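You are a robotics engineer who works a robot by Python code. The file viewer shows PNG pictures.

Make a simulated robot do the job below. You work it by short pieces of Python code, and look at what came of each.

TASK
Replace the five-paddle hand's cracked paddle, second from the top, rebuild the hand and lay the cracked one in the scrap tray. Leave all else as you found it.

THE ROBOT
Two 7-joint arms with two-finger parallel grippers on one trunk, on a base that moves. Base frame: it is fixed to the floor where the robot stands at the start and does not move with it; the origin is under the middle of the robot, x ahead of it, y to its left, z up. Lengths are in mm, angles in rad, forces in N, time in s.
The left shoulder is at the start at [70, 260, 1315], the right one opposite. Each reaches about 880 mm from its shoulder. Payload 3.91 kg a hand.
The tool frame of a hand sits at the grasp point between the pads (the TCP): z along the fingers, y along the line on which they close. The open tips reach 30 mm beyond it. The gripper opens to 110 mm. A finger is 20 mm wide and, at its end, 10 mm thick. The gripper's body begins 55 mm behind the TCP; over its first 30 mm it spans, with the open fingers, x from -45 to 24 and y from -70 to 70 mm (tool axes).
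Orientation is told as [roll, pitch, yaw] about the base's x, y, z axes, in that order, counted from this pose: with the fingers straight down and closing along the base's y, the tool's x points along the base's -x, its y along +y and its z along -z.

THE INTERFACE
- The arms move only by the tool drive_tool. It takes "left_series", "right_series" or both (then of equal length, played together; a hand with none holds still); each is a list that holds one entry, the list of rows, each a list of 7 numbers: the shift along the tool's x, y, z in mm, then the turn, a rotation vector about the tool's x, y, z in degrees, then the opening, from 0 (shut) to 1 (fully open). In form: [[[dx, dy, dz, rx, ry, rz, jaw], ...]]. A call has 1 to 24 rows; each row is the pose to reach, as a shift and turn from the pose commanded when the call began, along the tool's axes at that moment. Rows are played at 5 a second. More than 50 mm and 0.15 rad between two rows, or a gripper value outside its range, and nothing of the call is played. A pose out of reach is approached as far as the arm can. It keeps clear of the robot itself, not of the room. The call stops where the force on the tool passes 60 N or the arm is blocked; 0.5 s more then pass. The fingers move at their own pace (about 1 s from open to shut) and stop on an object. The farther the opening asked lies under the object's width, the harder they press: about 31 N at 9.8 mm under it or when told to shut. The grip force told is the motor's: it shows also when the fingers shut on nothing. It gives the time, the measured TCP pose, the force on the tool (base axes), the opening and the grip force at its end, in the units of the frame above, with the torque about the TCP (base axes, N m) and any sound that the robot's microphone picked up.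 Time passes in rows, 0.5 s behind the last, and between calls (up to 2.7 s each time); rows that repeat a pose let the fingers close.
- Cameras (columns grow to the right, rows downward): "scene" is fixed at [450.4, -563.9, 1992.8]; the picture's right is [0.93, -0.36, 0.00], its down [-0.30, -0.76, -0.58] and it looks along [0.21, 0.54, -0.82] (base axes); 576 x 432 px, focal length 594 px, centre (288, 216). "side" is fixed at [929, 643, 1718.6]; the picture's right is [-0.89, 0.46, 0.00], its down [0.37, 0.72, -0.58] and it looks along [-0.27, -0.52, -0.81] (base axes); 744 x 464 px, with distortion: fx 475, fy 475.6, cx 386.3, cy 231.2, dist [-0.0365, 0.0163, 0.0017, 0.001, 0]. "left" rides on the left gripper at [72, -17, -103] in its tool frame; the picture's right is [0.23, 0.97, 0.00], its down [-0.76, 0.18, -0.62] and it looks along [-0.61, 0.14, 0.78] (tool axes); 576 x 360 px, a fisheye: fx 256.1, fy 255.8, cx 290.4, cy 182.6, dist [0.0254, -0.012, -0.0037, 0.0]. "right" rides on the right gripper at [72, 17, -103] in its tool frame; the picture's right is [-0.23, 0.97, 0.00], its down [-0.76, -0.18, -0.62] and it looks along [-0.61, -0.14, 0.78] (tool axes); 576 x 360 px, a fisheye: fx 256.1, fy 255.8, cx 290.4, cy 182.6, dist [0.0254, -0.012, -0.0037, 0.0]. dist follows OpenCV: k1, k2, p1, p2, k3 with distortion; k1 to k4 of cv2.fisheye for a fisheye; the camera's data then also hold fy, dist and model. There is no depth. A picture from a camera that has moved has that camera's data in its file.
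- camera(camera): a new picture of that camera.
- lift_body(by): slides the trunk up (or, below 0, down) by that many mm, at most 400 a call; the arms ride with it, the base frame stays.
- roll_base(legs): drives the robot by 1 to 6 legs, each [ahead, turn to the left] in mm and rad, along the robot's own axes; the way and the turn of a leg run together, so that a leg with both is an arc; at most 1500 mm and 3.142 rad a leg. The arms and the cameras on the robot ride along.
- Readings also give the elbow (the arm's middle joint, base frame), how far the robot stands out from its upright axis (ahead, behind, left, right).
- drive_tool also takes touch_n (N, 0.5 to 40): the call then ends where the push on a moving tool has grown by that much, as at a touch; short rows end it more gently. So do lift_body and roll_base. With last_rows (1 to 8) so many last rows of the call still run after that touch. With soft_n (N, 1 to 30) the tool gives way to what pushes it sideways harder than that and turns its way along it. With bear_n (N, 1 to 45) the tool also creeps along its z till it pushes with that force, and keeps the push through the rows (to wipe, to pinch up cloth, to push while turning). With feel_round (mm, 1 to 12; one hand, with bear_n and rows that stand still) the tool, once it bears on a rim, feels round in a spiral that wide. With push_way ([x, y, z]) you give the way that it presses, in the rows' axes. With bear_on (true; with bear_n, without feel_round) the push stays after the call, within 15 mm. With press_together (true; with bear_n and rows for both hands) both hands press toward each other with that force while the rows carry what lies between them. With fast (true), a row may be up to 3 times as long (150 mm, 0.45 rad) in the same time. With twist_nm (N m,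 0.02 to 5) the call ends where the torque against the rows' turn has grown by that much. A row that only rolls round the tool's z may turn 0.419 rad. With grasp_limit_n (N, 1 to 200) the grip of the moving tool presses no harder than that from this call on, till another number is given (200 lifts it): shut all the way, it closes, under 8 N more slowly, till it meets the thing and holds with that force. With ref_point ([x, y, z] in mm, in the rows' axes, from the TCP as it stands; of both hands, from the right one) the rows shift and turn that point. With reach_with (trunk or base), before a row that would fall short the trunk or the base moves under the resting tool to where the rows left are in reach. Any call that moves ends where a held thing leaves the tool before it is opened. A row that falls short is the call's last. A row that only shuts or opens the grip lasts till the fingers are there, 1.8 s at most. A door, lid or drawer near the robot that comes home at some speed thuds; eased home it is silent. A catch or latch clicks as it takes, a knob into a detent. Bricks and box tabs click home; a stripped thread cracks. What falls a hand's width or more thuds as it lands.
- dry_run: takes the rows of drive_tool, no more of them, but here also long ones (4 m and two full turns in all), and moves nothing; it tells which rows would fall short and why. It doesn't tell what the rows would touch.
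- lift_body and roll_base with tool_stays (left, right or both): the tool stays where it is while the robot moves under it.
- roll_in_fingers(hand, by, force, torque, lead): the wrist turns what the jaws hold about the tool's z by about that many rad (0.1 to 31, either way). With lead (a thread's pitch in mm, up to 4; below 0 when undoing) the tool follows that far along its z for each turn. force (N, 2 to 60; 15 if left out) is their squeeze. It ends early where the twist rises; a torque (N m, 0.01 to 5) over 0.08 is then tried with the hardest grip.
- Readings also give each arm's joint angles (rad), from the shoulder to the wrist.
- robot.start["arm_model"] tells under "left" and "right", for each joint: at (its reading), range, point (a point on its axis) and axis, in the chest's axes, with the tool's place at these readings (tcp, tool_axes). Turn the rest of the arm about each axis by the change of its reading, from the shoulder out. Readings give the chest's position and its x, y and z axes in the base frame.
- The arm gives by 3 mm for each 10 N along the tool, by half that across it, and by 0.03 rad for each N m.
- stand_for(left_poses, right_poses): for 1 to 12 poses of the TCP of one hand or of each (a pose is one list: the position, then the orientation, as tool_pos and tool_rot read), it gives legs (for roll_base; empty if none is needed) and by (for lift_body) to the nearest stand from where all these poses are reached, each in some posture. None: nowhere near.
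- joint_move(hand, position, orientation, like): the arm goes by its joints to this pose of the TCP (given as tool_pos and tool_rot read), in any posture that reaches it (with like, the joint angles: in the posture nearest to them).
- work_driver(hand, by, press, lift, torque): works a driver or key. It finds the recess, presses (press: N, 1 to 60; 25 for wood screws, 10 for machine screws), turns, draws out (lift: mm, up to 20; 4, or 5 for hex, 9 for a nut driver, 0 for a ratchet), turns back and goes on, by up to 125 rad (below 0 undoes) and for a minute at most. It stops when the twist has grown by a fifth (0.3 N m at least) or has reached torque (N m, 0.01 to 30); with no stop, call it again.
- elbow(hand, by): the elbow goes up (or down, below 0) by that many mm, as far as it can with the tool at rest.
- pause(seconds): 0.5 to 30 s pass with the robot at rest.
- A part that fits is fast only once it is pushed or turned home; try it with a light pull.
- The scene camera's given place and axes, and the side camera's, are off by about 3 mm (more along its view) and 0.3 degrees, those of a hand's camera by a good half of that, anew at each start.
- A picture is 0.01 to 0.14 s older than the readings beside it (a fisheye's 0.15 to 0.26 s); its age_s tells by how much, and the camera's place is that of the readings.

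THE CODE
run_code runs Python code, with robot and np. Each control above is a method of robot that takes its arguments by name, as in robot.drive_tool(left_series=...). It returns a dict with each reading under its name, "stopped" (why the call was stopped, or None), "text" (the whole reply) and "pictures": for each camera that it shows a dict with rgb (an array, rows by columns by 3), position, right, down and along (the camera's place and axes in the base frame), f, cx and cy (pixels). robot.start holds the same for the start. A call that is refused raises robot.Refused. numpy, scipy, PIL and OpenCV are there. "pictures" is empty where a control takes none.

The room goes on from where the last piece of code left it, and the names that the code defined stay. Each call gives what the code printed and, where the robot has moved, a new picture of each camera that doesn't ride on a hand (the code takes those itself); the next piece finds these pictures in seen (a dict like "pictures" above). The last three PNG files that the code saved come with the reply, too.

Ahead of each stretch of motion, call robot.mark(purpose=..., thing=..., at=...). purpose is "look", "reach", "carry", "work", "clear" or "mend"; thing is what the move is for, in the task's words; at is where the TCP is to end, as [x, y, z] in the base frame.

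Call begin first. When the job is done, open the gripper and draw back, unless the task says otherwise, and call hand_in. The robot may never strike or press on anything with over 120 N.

Request:
begin()

```text
The code runs in /workdir/runs/start0.
t: 0.0
left_tool_pos: [475.1, 419.9, 1218.5]
left_tool_rot: [0.001, 0.001, 0.001]
left_wrist_force: [-0.3, -0.8, -0.1]
left_ft_torque: [-0.02, -0.01, 0.03]
left_grip_width: 109.7
left_grasp_force: 0.0
left_joint angles: [-0.541, 2.436, 0.44, 1.88, -1.045, 0.585, 2.471]
left_elbow: [249.5, 494.4, 1554.3]
right_tool_pos: [497.9, 25.2, 1219.6]
right_tool_rot: [-0.001, -0.002, 0.0]
right_wrist_force: [0.7, 0.1, -0.4]
right_ft_torque: [0.0, -0.01, 0.02]
right_grip_width: 110.0
right_grasp_force: 0.0
right_joint angles: [2.358, -0.162, -2.222, 1.567, -0.763, 0.777, -2.918]
right_elbow: [343.8, -175.4, 1562.8]
trunk travel left (down, up): [-825.0, 115.0]
robot x, y, heading: [-2.4, 1.0, 0.001]
stands out: [548.0, 284.0, 578.0, 325.0]
chest position: [0.7, 0.4, 1314.9]
chest axes: [[1.0, 0.0, -0.0002], [0.0, 1.0, -0.0002], [0.0002, 0.0002, 1.0]]
at 0 s; pictures: scene, side
```

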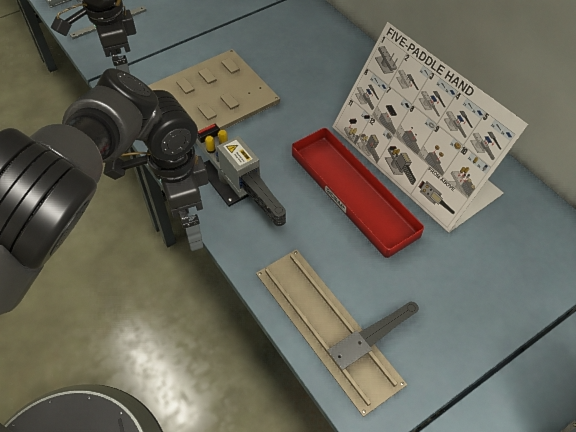

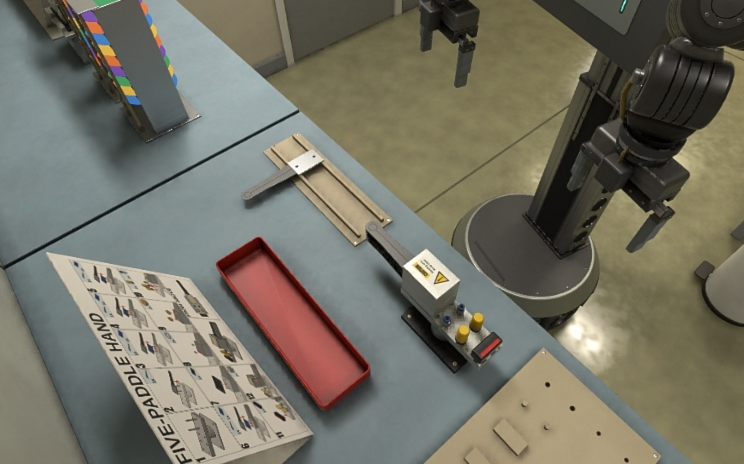

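```python
import numpy as np, cv2
from PIL import Image
print(robot.start.keys())
for k,p in robot.start['pictures'].items():
    print(k,{a:(b if a!='rgb' else b.shape) for a,b in p.items()})
P={}
for c in ['scene','side','left','right']:
    r=robot.camera(camera=c); P[c]=r['pictures'][c]
    print(c,{a:(b if a!='rgb' else b.shape) for a,b in P[c].items()})
def crop(img,x0,y0,x1,y1,s,name):
    im=cv2.resize(img[y0:y1,x0:x1],None,fx=s,fy=s,interpolation=cv2.INTER_CUBIC)
    Image.fromarray(im).save(name)
crop(P['scene']['rgb'],320,10,540,240,5,'a.png')
crop(P['side']['rgb'],30,240,330,464,4,'b.png')
Image.fromarray(np.vstack([cv2.resize(P[c]['rgb'],None,fx=2,fy=2,interpolation=cv2.INTER_CUBIC) for c in ['left','right']])).save('c.png')
print(robot.start['arm_model'])
```

```text
dict_keys(['stopped', 'text', 't', 'left_tool_pos', 'left_tool_rot', 'left_wrist_force', 'left_ft_torque', 'left_grip_width', 'left_grasp_force', 'left_joint angles', 'left_elbow', 'right_tool_pos', 'right_tool_rot', 'right_wrist_force', 'right_ft_torque', 'right_grip_width', 'right_grasp_force', 'right_joint angles', 'right_elbow', 'trunk travel left (down, up)', 'robot x, y, heading', 'stands out', 'chest position', 'chest axes', 'pictures', 'arm_model'])
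scene {'position': array([ 450.4, -563.9, 1992.8]), 'right': array([ 0.932 , -0.3625,  0.    ]), 'down': array([-0.2955, -0.7597, -0.5792]), 'along': array([ 0.2099,  0.5398, -0.8152]), 'f': 593.5, 'cx': 288.0, 'cy': 216.0, 'age_s': 0.117, 'rgb': (432, 576, 3)}
right {'position': array([ 425. ,   42. , 1323.1]), 'right': array([ 0.2255,  0.9742, -0.0022]), 'down': array([ 0.7617, -0.1749,  0.6237]), 'along': array([ 0.6073, -0.1423, -0.7816]), 'f': 256.1, 'cx': 290.4, 'cy': 182.6, 'fy': 255.8, 'dist': array([ 0.0254, -0.012 , -0.0037,  0.    ]), 'model': 'fisheye', 'age_s': 0.184, 'rgb': (360, 576, 3)}
left {'position': array([ 403.8,  405.2, 1322. ]), 'right': array([-2.251e-01,  9.744e-01, -3.000e-04]), 'down': array([0.7611, 0.176 , 0.6242]), 'along': array([ 0.6083,  0.1404, -0.7812]), 'f': 256.1, 'cx': 290.4, 'cy': 182.6, 'fy': 255.8, 'dist': array([ 0.0254, -0.012 , -0.0037,  0.    ]), 'model': 'fisheye', 'age_s': 0.195, 'rgb': (360, 576, 3)}
side {'position': array([ 929. ,  643. , 1718.6]), 'right': array([-0.8879,  0.46  ,  0.    ]), 'down': array([ 0.3744,  0.7227, -0.581 ]), 'along': array([-0.2673, -0.5159, -0.8139]), 'f': 475.0, 'cx': 386.3, 'cy': 231.2, 'fy': 475.6, 'dist': array([-0.0365,  0.0163,  0.0017,  0.001 ,  0.    ]), 'model': 'radial', 'age_s': 0.091, 'rgb': (464, 744, 3)}
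scene {'position': array([ 450.4, -563.9, 1992.8]), 'right': array([ 0.932 , -0.3625,  0.    ]), 'down': array([-0.2955, -0.7597, -0.5792]), 'along': array([ 0.2099,  0.5398, -0.8152]), 'f': 593.5, 'cx': 288.0, 'cy': 216.0, 'age_s': 0.117, 'rgb': (432, 576, 3)}
side {'position': array([ 929. ,  643. , 1718.6]), 'right': array([-0.8879,  0.46  ,  0.    ]), 'down': array([ 0.3744,  0.7227, -0.581 ]), 'along': array([-0.2673, -0.5159, -0.8139]), 'f': 475.0, 'cx': 386.3, 'cy': 231.2, 'fy': 475.6, 'dist': array([-0.0365,  0.0163,  0.0017,  0.001 ,  0.    ]), 'model': 'radial', 'age_s': 0.091, 'rgb': (464, 744, 3)}
left {'position': array([ 403.8,  405.2, 1322. ]), 'right': array([-2.251e-01,  9.744e-01, -3.000e-04]), 'down': array([0.7611, 0.176 , 0.6242]), 'along': array([ 0.6083,  0.1404, -0.7812]), 'f': 256.1, 'cx': 290.4, 'cy': 182.6, 'fy': 255.8, 'dist': array([ 0.0254, -0.012 , -0.0037,  0.    ]), 'model': 'fisheye', 'age_s': 0.195, 'rgb': (360, 576, 3)}
right {'position': array([ 425. ,   42. , 1323.1]), 'right': array([ 0.2255,  0.9742, -0.0022]), 'down': array([ 0.7617, -0.1749,  0.6237]), 'along': array([ 0.6073, -0.1423, -0.7816]), 'f': 256.1, 'cx': 290.4, 'cy': 182.6, 'fy': 255.8, 'dist': array([ 0.0254, -0.012 , -0.0037,  0.    ]), 'model': 'fisheye', 'age_s': 0.184, 'rgb': (360, 576, 3)}
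{'left': {'at': [-0.54158, 2.437, 0.43895, 1.88024, -1.0451, 0.58416, 2.47104], 'range': [[-1.15192, 2.96706], [-0.40143, 2.56563], [-2.56563, 2.56563], [0.03491, 2.51327], [-1.46608, 1.46608], [-2.00713, 2.00713], [-3.00197, 3.00197]], 'point': [[69.8, 187.5, 0.1], [69.8, 259.9, 0.1], [114.4, 333.4, 74.3], [246.8, 494.9, 240.1], [442.2, 393.6, 160.0], [475.7, 420.2, 95.4], [475.7, 420.2, 40.4]], 'axis': [[0.0, -1.0, -0.0002], [0.8569, 0.0001, -0.5154], [-0.3927, -0.6476, -0.653], [0.062, 0.6897, -0.7214], [-0.6535, -0.5182, -0.5517], [-0.6214, 0.7835, 0.0], [-0.0001, -0.0001, 1.0]], 'slides': [False, False, False, False, False, False, False], 'tcp': [475.7, 420.2, -94.6], 'tool_axes': [[-1.0, 0.0001, -0.0001], [0.0001, 1.0, 0.0001], [0.0001, 0.0001, -1.0]]}, 'right': {'at': [2.35742, -0.16232, -2.2225, 1.56765, -0.76201, 0.7758, -2.91802], 'range': [[-1.15192, 2.96706], [-0.40143, 2.56563], [-2.56563, 2.56563], [0.03491, 2.51327], [-1.46608, 1.46608], [-2.00713, 2.00713], [-3.00197, 3.00197]], 'point': [[69.8, -188.1, 0.0], [69.8, -260.4, 0.0], [148.9, -242.1, 79.4], [344.0, -175.0, 248.4], [444.6, 12.2, 150.1], [497.6, 24.2, 94.8], [497.6, 24.1, 39.8]], 'axis': [[0.0, -1.0, -0.0002], [0.7081, 0.0002, -0.7061], [0.6968, 0.1615, 0.6989], [-0.6322, 0.5985, 0.4921], [0.6957, 0.159, 0.7005], [-0.2221, 0.975, -0.0008], [0.0004, -0.0007, -1.0]], 'slides': [False, False, False, False, False, False, False], 'tcp': [497.7, 24.0, -95.2], 'tool_axes': [[-1.0, -0.0003, -0.0004], [-0.0003, 1.0, -0.0007], [0.0004, -0.0007, -1.0]]}}
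at 0 s; pictures: a.png, b.png, c.png
```

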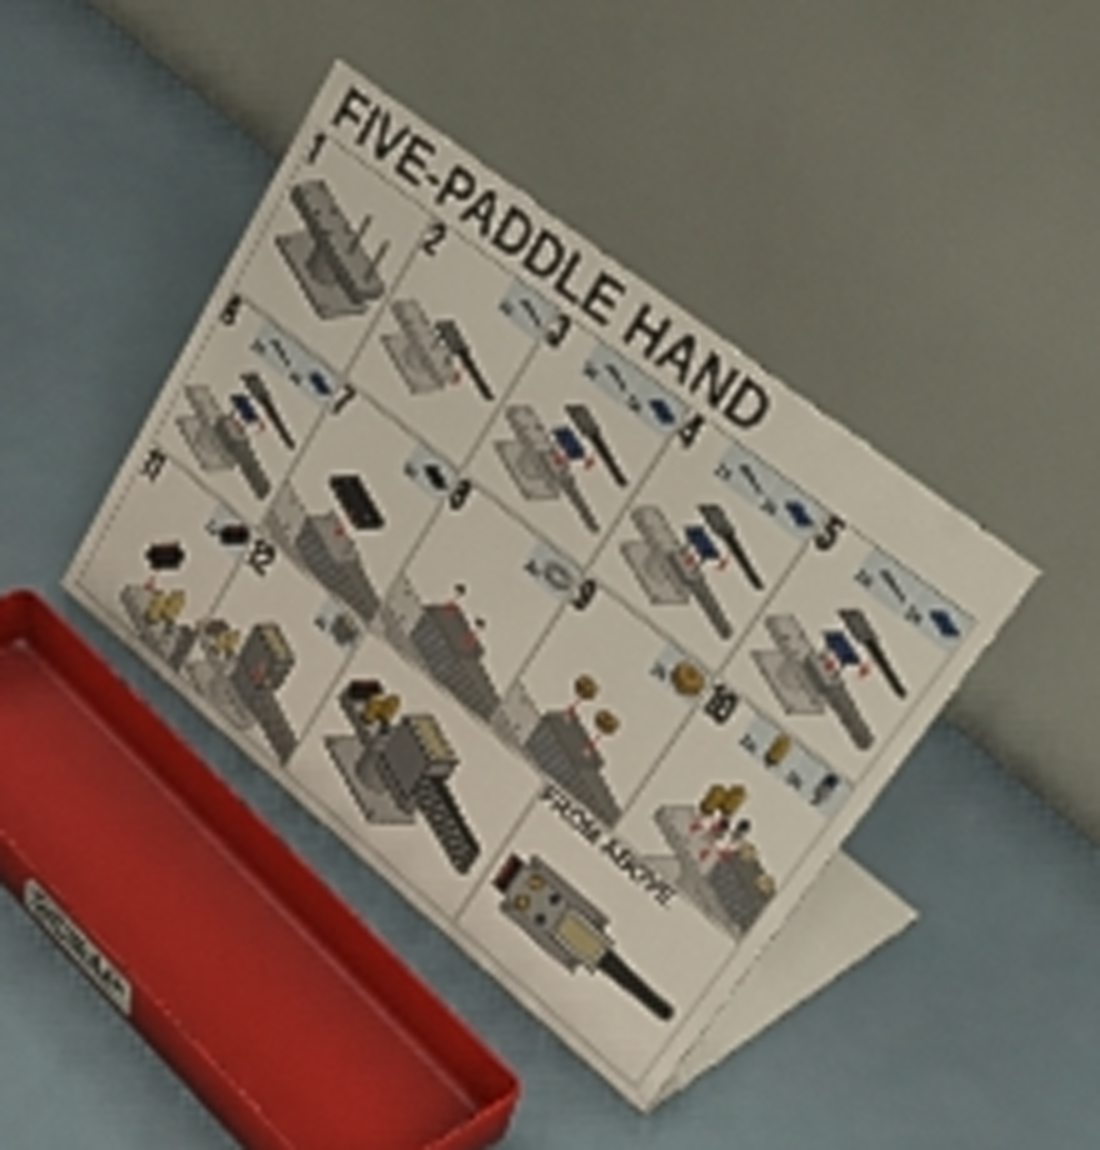

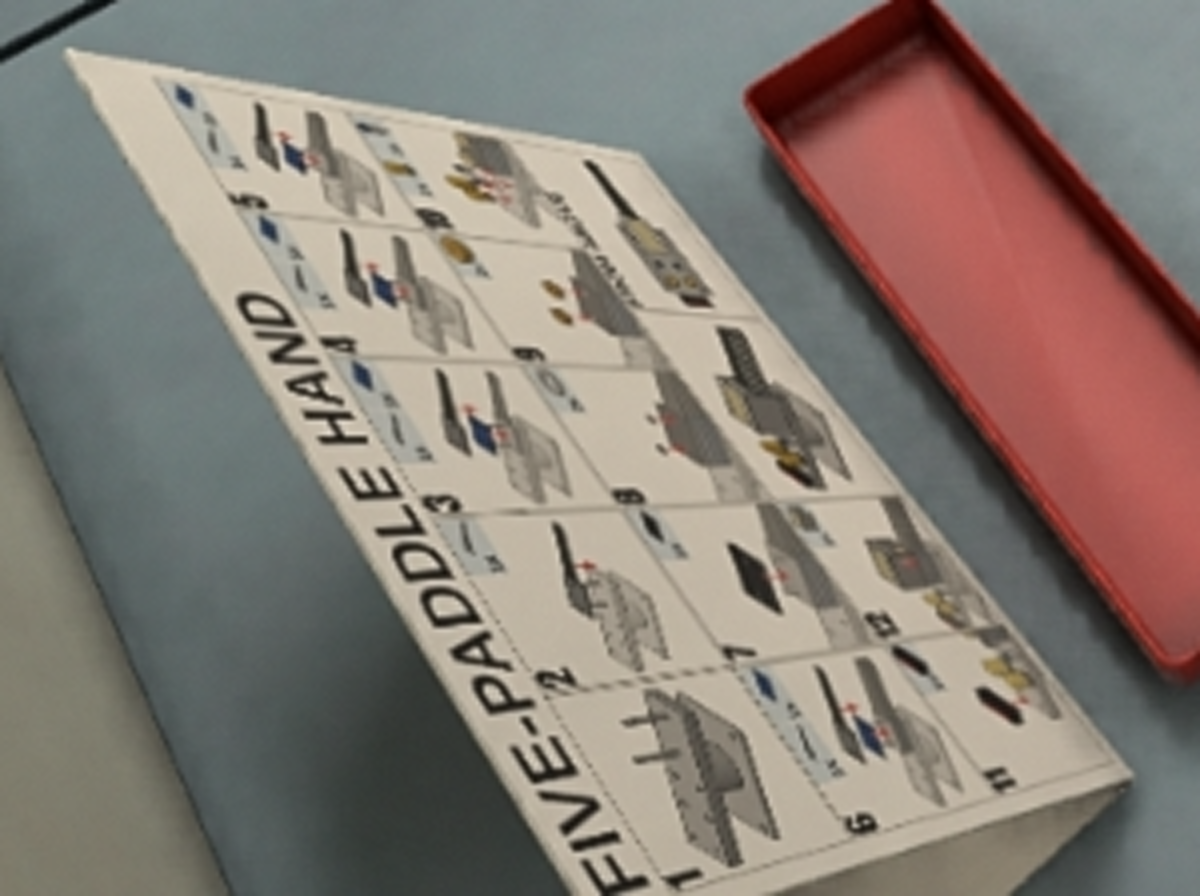

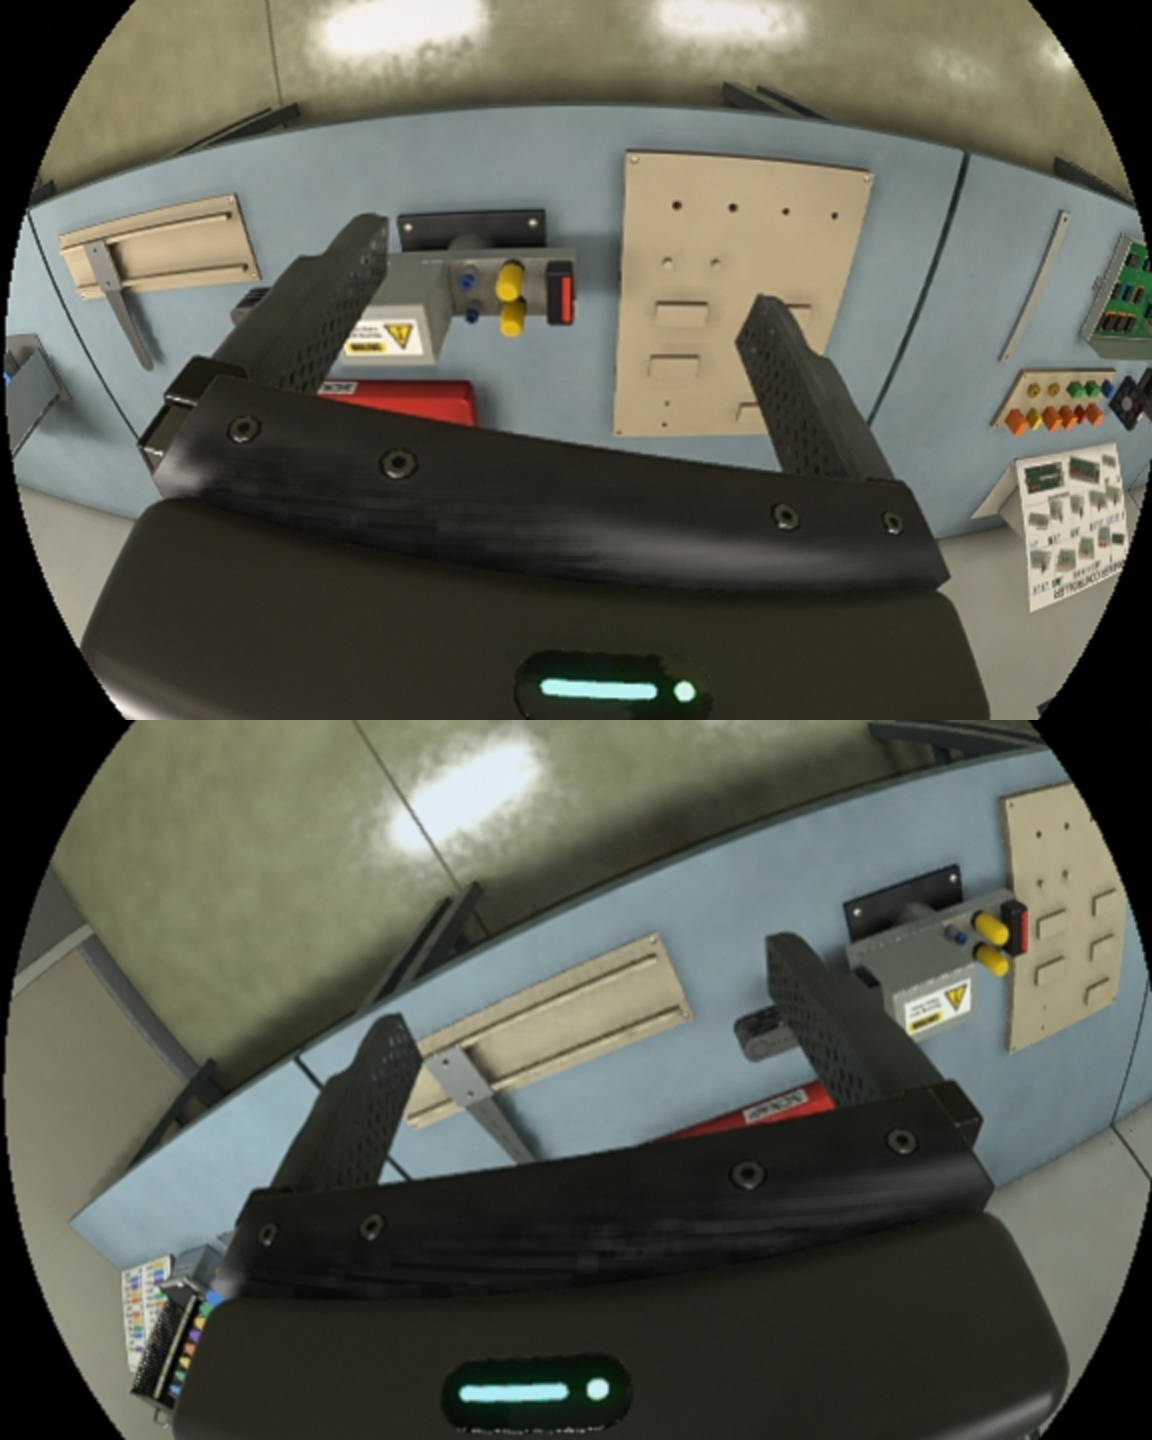

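```python
def avg(c,n=6):
    ims=[robot.camera(camera=c)['pictures'][c] for i in range(n)]
    p=dict(ims[-1]); p['rgb']=np.mean([i['rgb'].astype(float) for i in ims],0).round().astype(np.uint8)
    p['sd']=np.std([i['rgb'].astype(float) for i in ims],0).mean()
    return p
for c in P: 
    P[c]=avg(c,4); print(c,P[c]['sd'])
P0=dict(P)
src=np.float32([[320+337/5,10+60/5],[320+1040/5,10+572/5],[320+647/5,10+1110/5],[320+62/5,10+583/5]])-0.4
W,H=1500,1060
M=cv2.getPerspectiveTransform(src,np.float32([[0,0],[W,0],[W,H],[0,H]]))
Image.fromarray(cv2.warpPerspective(P['scene']['rgb'],M,(W,H),flags=cv2.INTER_LANCZOS4)).save('a.png')
crop(P['side']['rgb'],350,205,520,385,7,'b.png')
crop(P['scene']['rgb'],140,40,310,240,6,'c.png')
```

```text
scene 0.6034381775806401
side 0.6280112203729853
left 4.19485130005193
right 4.541894000991478
at 0 s; pictures: a.png, b.png, c.png
```

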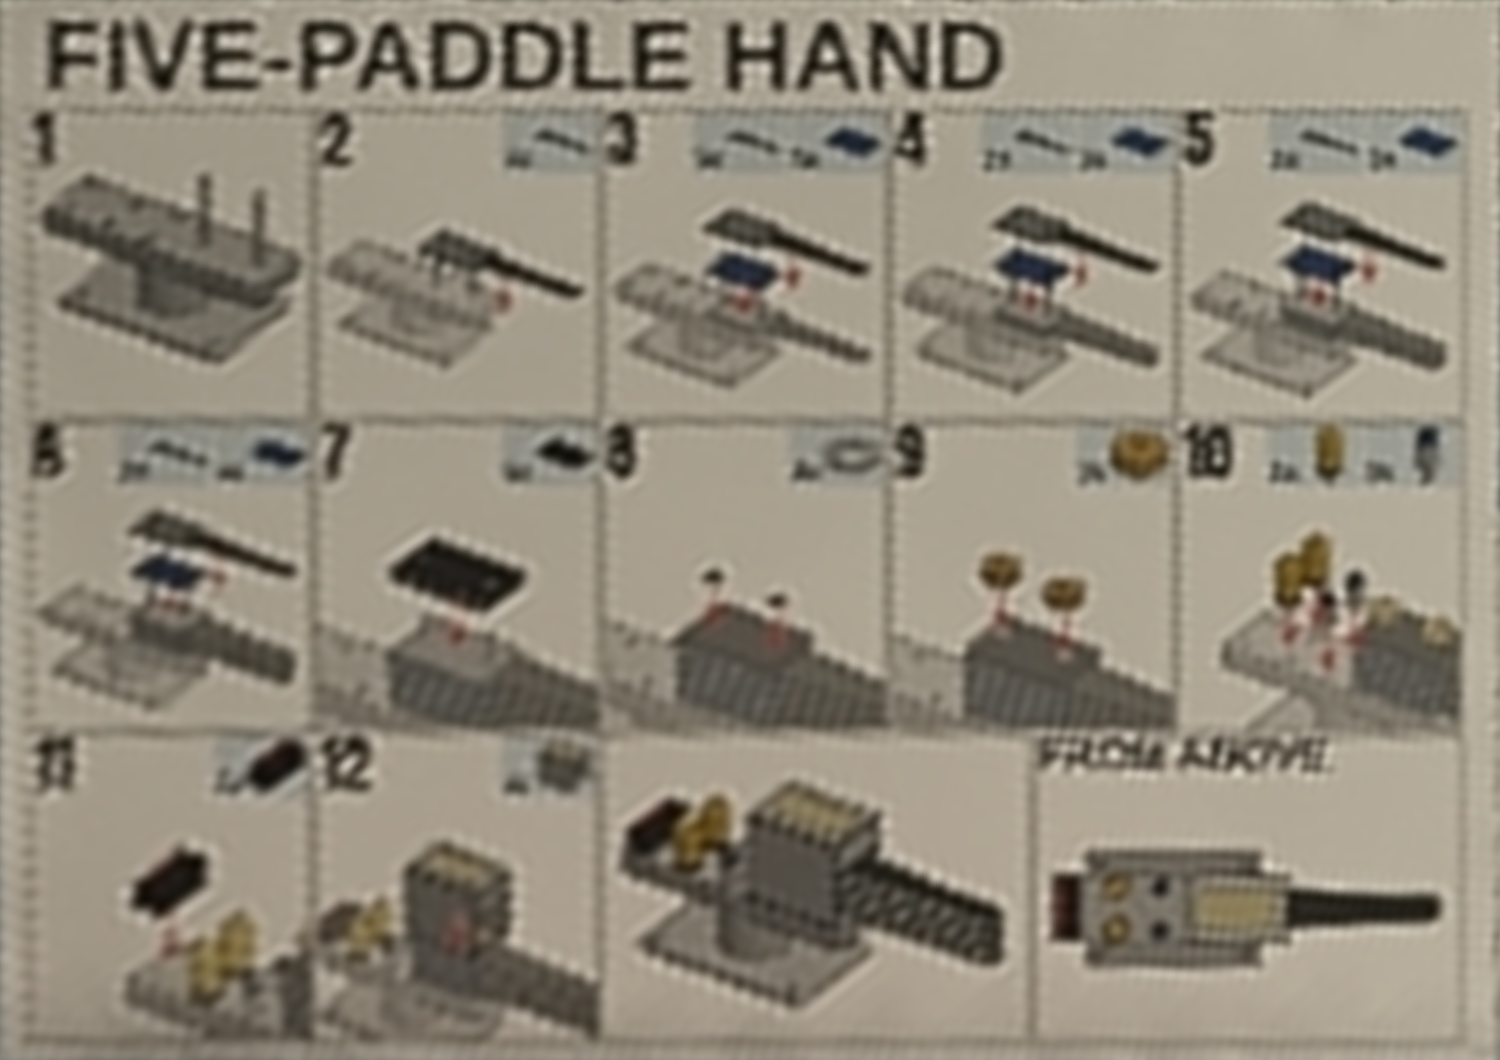

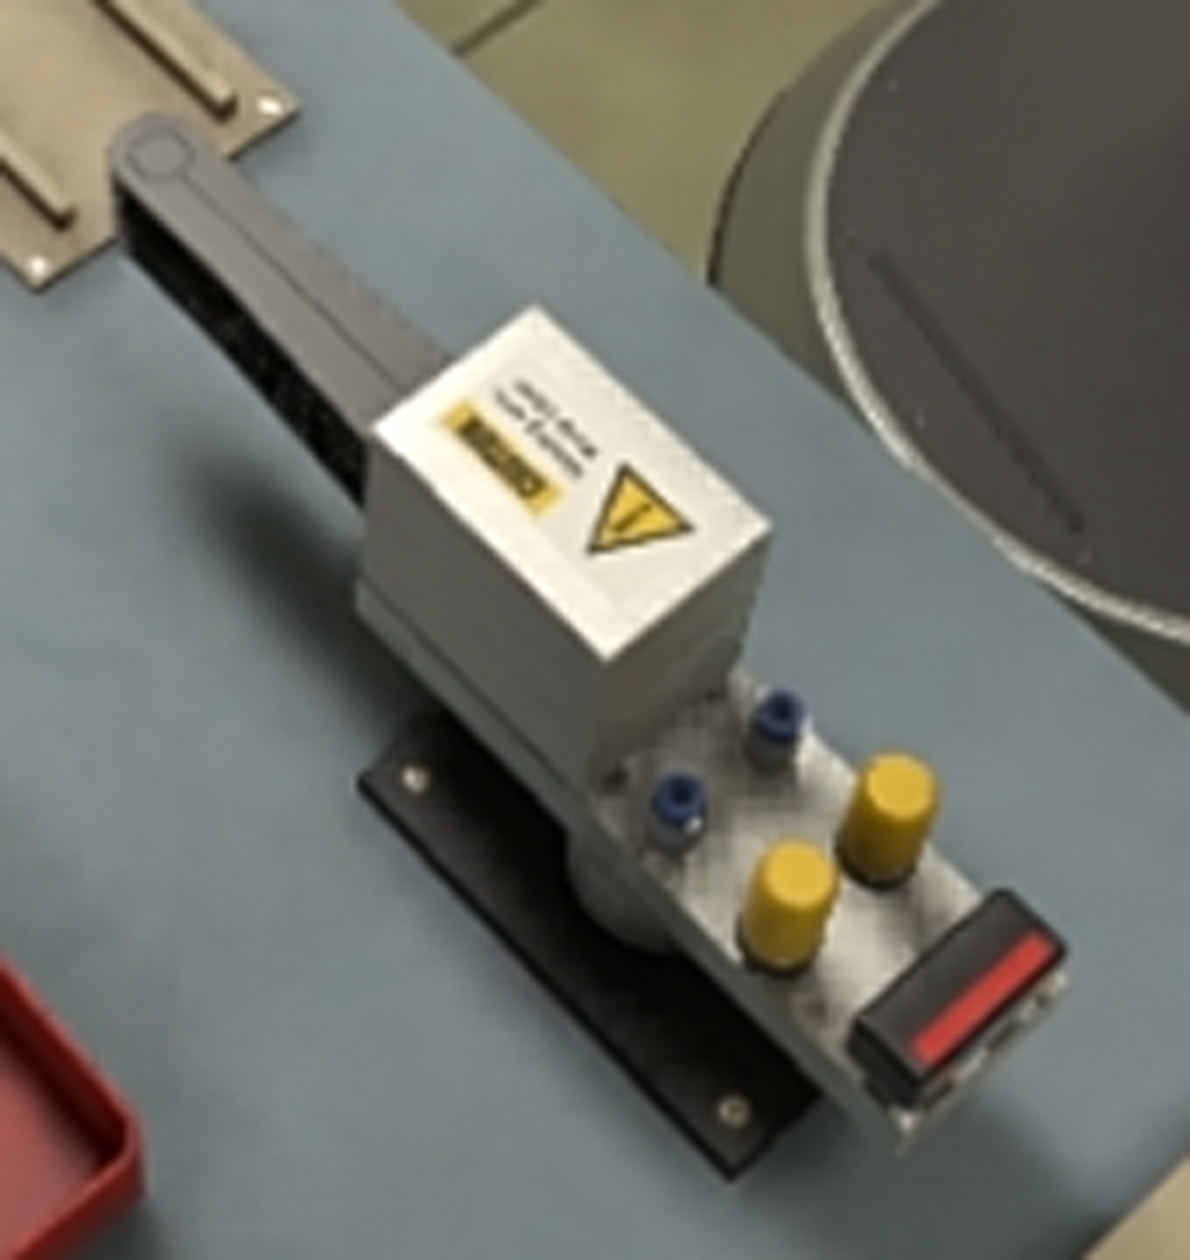

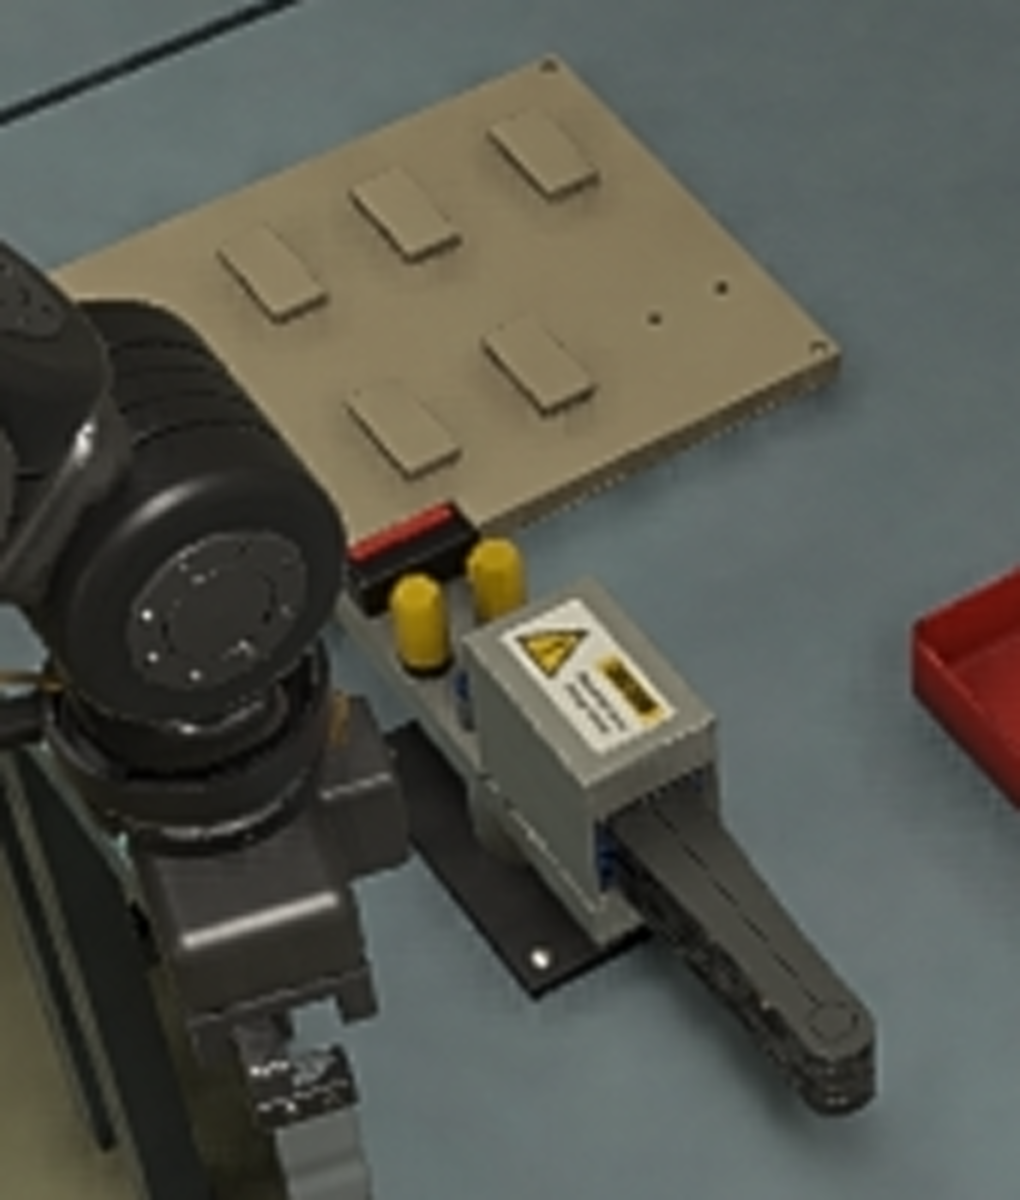

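```python
from scipy.spatial.transform import Rotation as Rot
from scipy.optimize import least_squares
def camR(p):
    R=np.array([p['right'],p['down'],p['along']],float)
    U,_,Vt=np.linalg.svd(R); return U@Vt
def proj(p,X):
    X=np.atleast_2d(np.array(X,float)); c=(X-p['position'])@camR(p).T
    fx=p['f']; fy=p.get('fy',fx); m=p.get('model')
    if m=='fisheye':
        r=np.hypot(c[:,0],c[:,1]); th=np.arctan2(r,c[:,2]); k=p['dist']
        td=th*(1+k[0]*th**2+k[1]*th**4+k[2]*th**6+k[3]*th**8)
        x=c[:,0]/np.maximum(r,1e-9)*td; y=c[:,1]/np.maximum(r,1e-9)*td
    else:
        x=c[:,0]/c[:,2]; y=c[:,1]/c[:,2]
        if m=='radial':
            k1,k2,p1,p2,k3=p['dist']; r2=x*x+y*y; d=1+k1*r2+k2*r2**2+k3*r2**3
            x,y=x*d+2*p1*x*y+p2*(r2+2*x*x), y*d+p1*(r2+2*y*y)+2*p2*x*y
    return np.stack([fx*x+p['cx'],fy*y+p['cy']],1)
def ray(p,uv):
    fx=p['f']; fy=p.get('fy',fx); m=p.get('model')
    x=(uv[0]-p['cx'])/fx; y=(uv[1]-p['cy'])/fy
    if m=='fisheye':
        td=np.hypot(x,y); th=td; k=p['dist']
        for i in range(30): th=td/(1+k[0]*th**2+k[1]*th**4+k[2]*th**6+k[3]*th**8)
        d=np.array([x/td*np.sin(th),y/td*np.sin(th),np.cos(th)])
    else:
        if m=='radial':
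            x,y=cv2.undistortPoints(np.array([[[x,y]]],float),np.eye(3),np.array(p['dist']))[0,0]
        d=np.array([x,y,1.])
    d=camR(p).T@d; return d/np.linalg.norm(d)
def onz(p,uv,z):
    d=ray(p,uv); return p['position']+d*(z-p['position'][2])/d[2]
def tri(obs):
    A=np.zeros((3,3)); b=np.zeros(3)
    for p,uv in obs:
        d=ray(p,uv); M=np.eye(3)-np.outer(d,d); A+=M; b+=M@p['position']
    X=np.linalg.solve(A,b)
    return X,[np.round(proj(p,X)[0]-uv,2) for p,uv in obs]
def uncrop(x0,y0,s): return lambda u,v:(x0+(u+0.5)/s-0.5,y0+(v+0.5)/s-0.5)
np.set_printoptions(precision=2,suppress=True,linewidth=160)
for c in ['left','right']: P0[c]=avg(c,16)
crop(P0['left']['rgb'],160,60,450,230,5,'a.png')
crop(P0['side']['rgb'],230,120,410,260,7,'b.png')
crop(P0['scene']['rgb'],245,240,430,425,6,'c.png')
sd=uncrop(350,205,7); sc=uncrop(140,40,6)
for a,b in [((372,428),(718,718)),((535,305),(587,790)),((772,523),(462,637)),((608,660),(588,575)),((160,152),(835,1018)),((897,785),(418,592)),((797,872),(497,555))]:
    print(tri([(P0['side'],sd(*a)),(P0['scene'],sc(*b))]))
```

```text
(array([702.07, 264.15, 995.26]), [array([-1.11,  0.13]), array([-0.89, -0.07])])
(array([646.24, 250.16, 994.07]), [array([-1.2 ,  0.16]), array([-1.01, -0.12])])
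(array([626.53, 335.22, 996.61]), [array([-0.67,  0.1 ]), array([-0.52, -0.09])])
(array([681.31, 348.78, 995.4 ]), [array([-0.33,  0.04]), array([-0.25, -0.03])])
(array([701.66, 141.39, 964.53]), [array([-0.83,  0.08]), array([-0.77, -0.02])])
(array([623.89, 397.13, 960.11]), [array([-0.74,  0.11]), array([-0.54, -0.11])])
(array([658.64, 405.08, 959.88]), [array([-0.86,  0.11]), array([-0.61, -0.11])])
at 0 s; pictures: a.png, b.png, c.png
```

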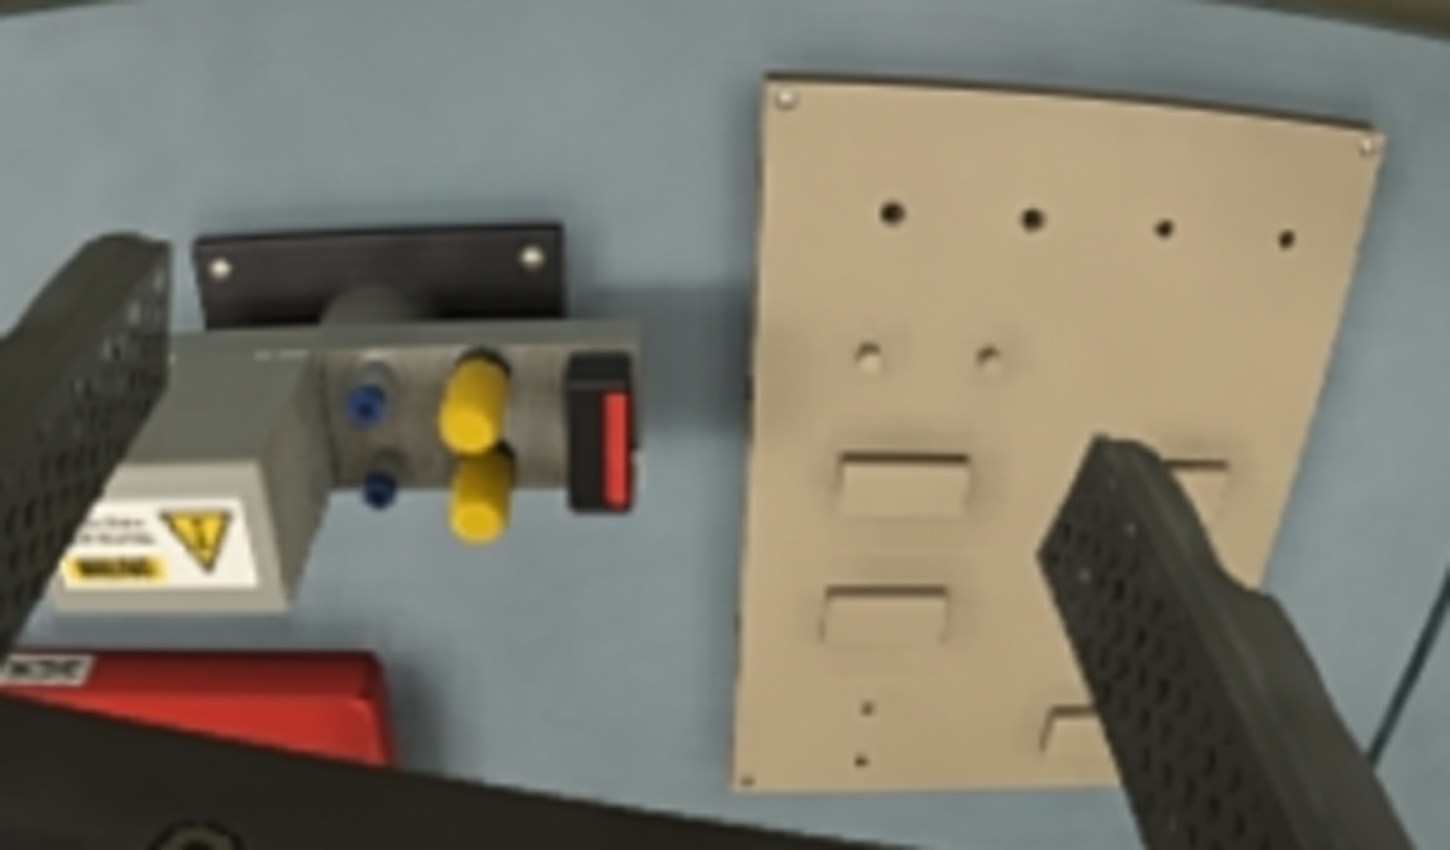

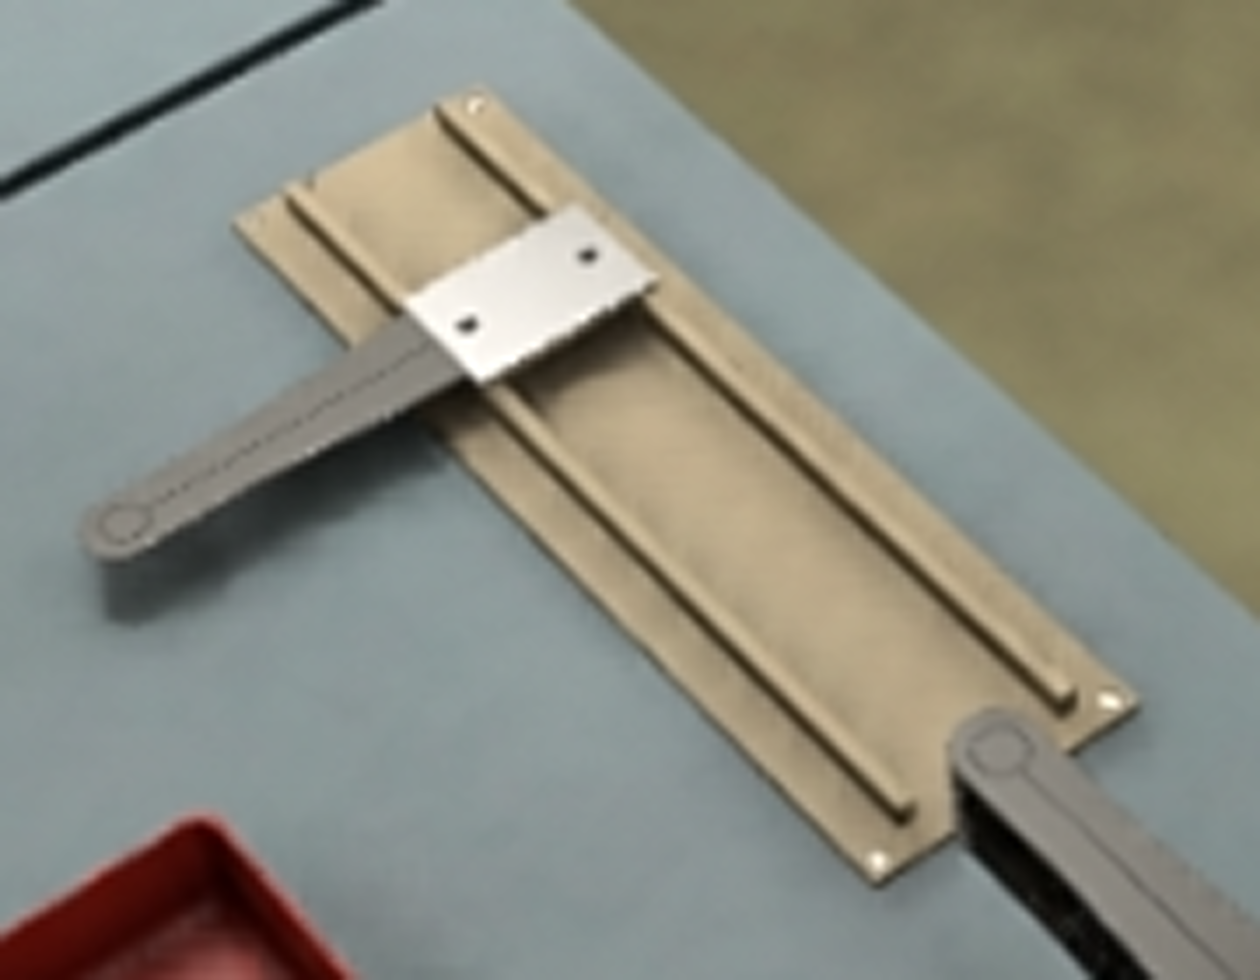

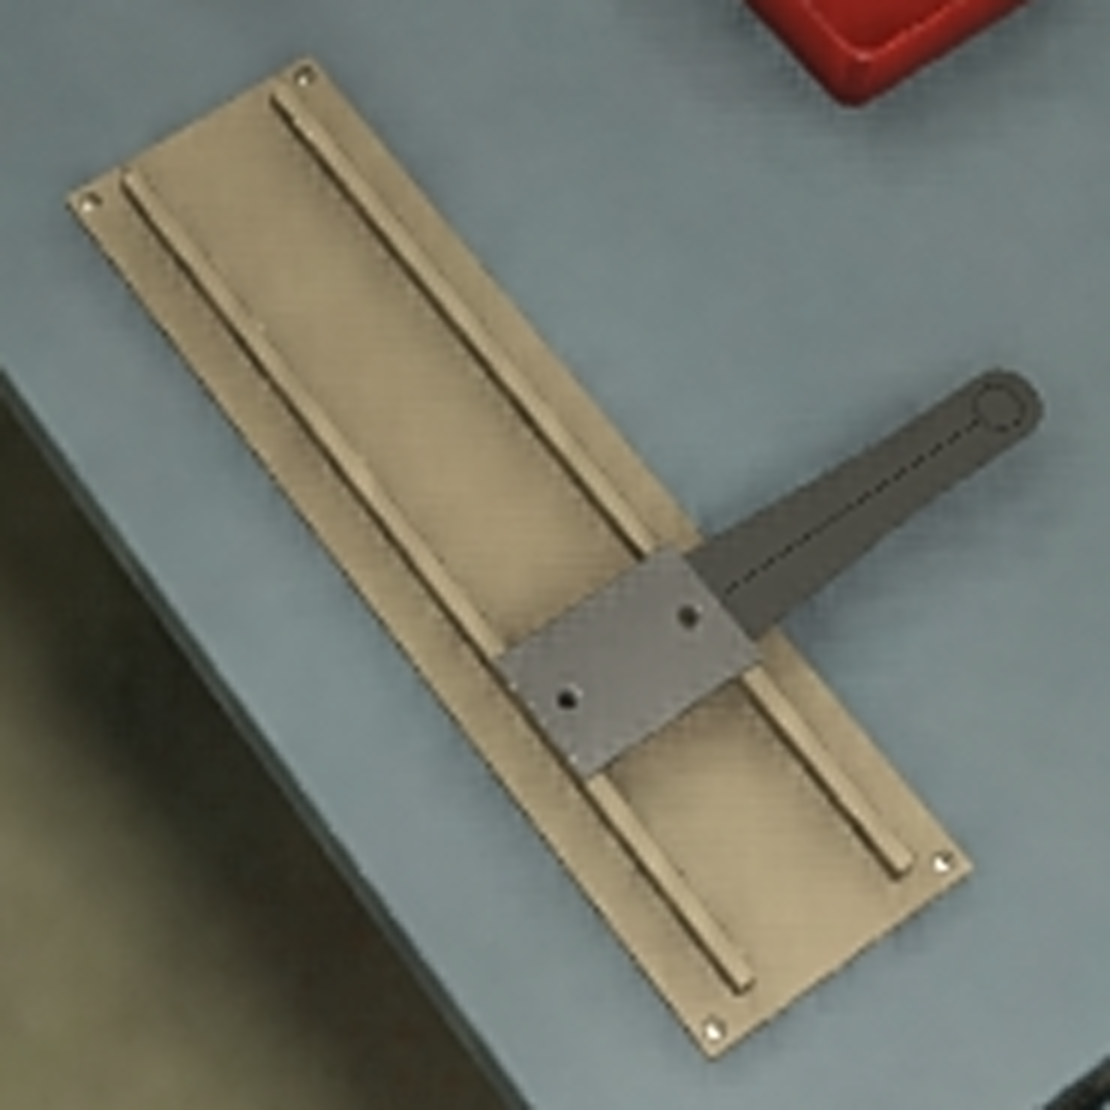

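```python
crop(P0['right']['rgb'],370,20,576,190,7,'a.png')
crop(P0['right']['rgb'],180,90,380,230,7,'b.png')
crop(P0['side']['rgb'],410,335,680,464,5,'c.png')
```

```text
at 0 s; pictures: a.png, b.png, c.png
```

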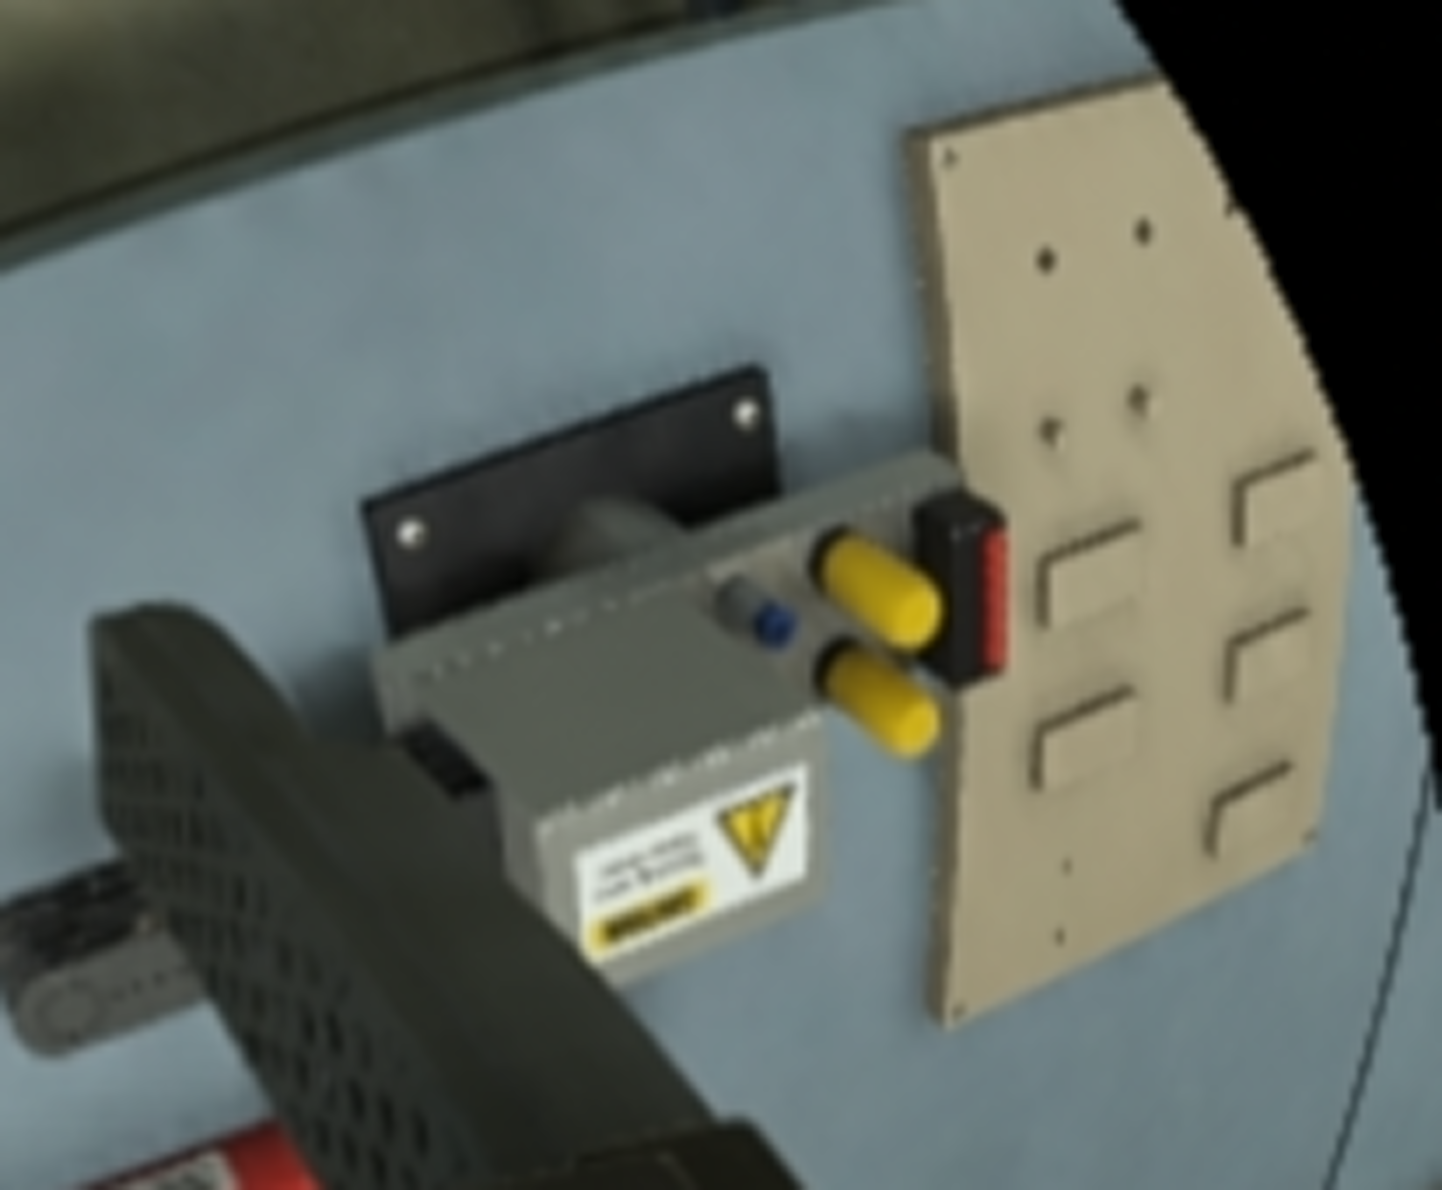

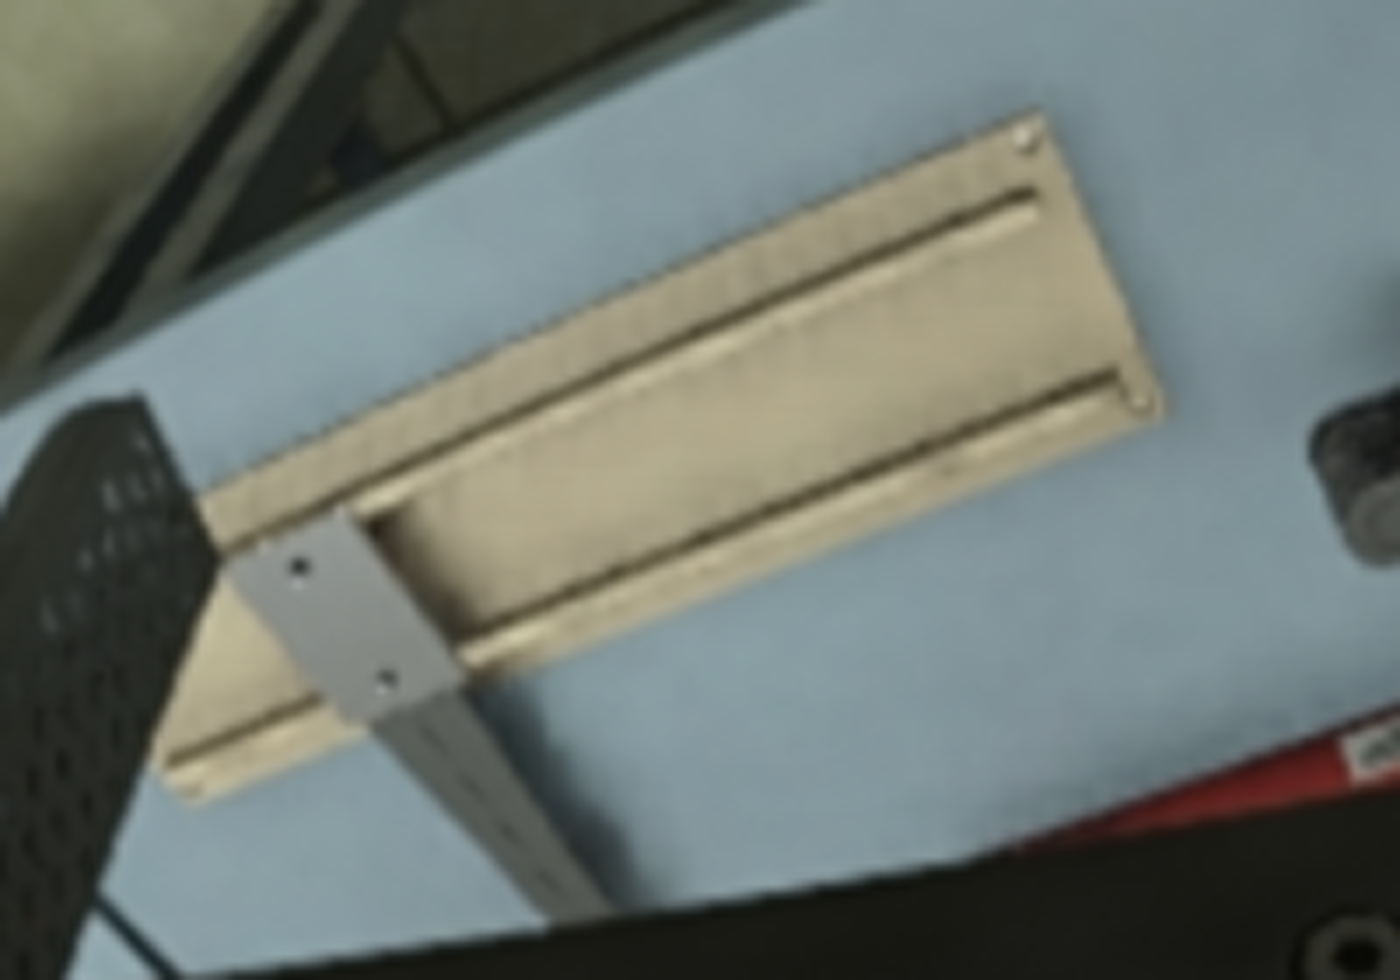

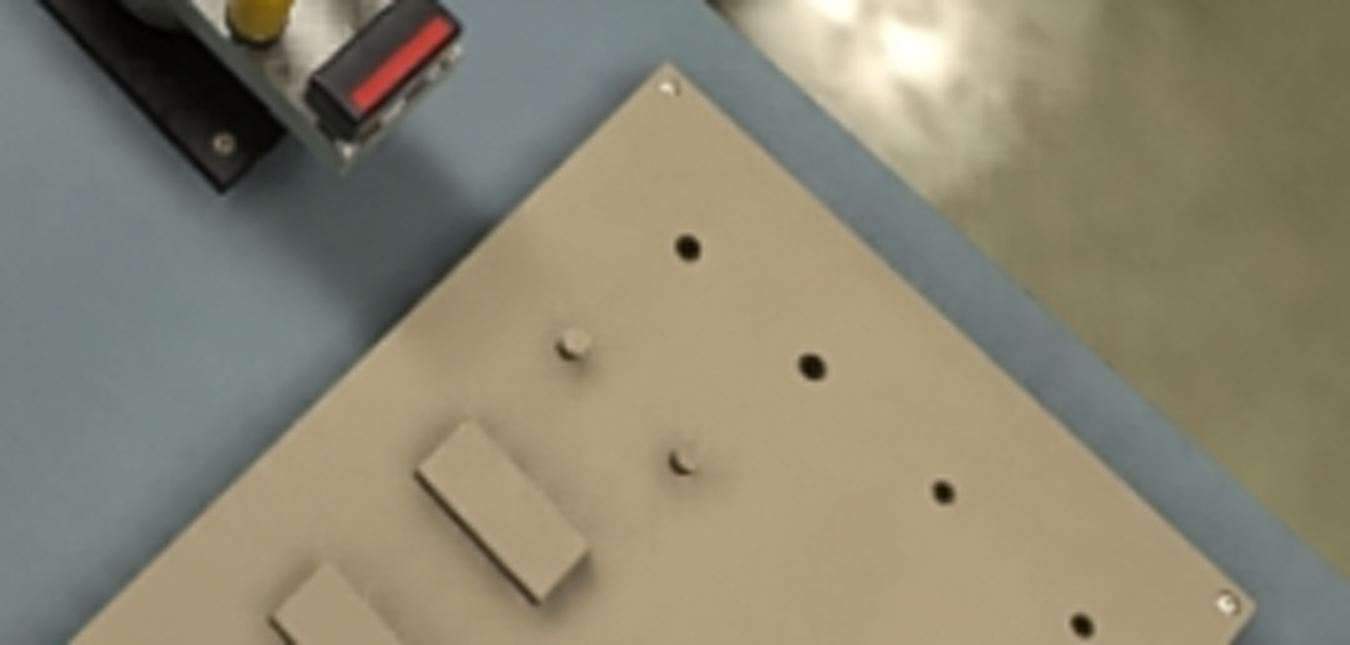

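```python
crop(P0['left']['rgb'],15,80,155,200,8,'a.png')
crop(P0['scene']['rgb'],280,115,440,270,7,'b.png')
crop(P0['side']['rgb'],205,225,385,420,6,'c.png')
```

```text
at 0 s; pictures: a.png, b.png, c.png
```

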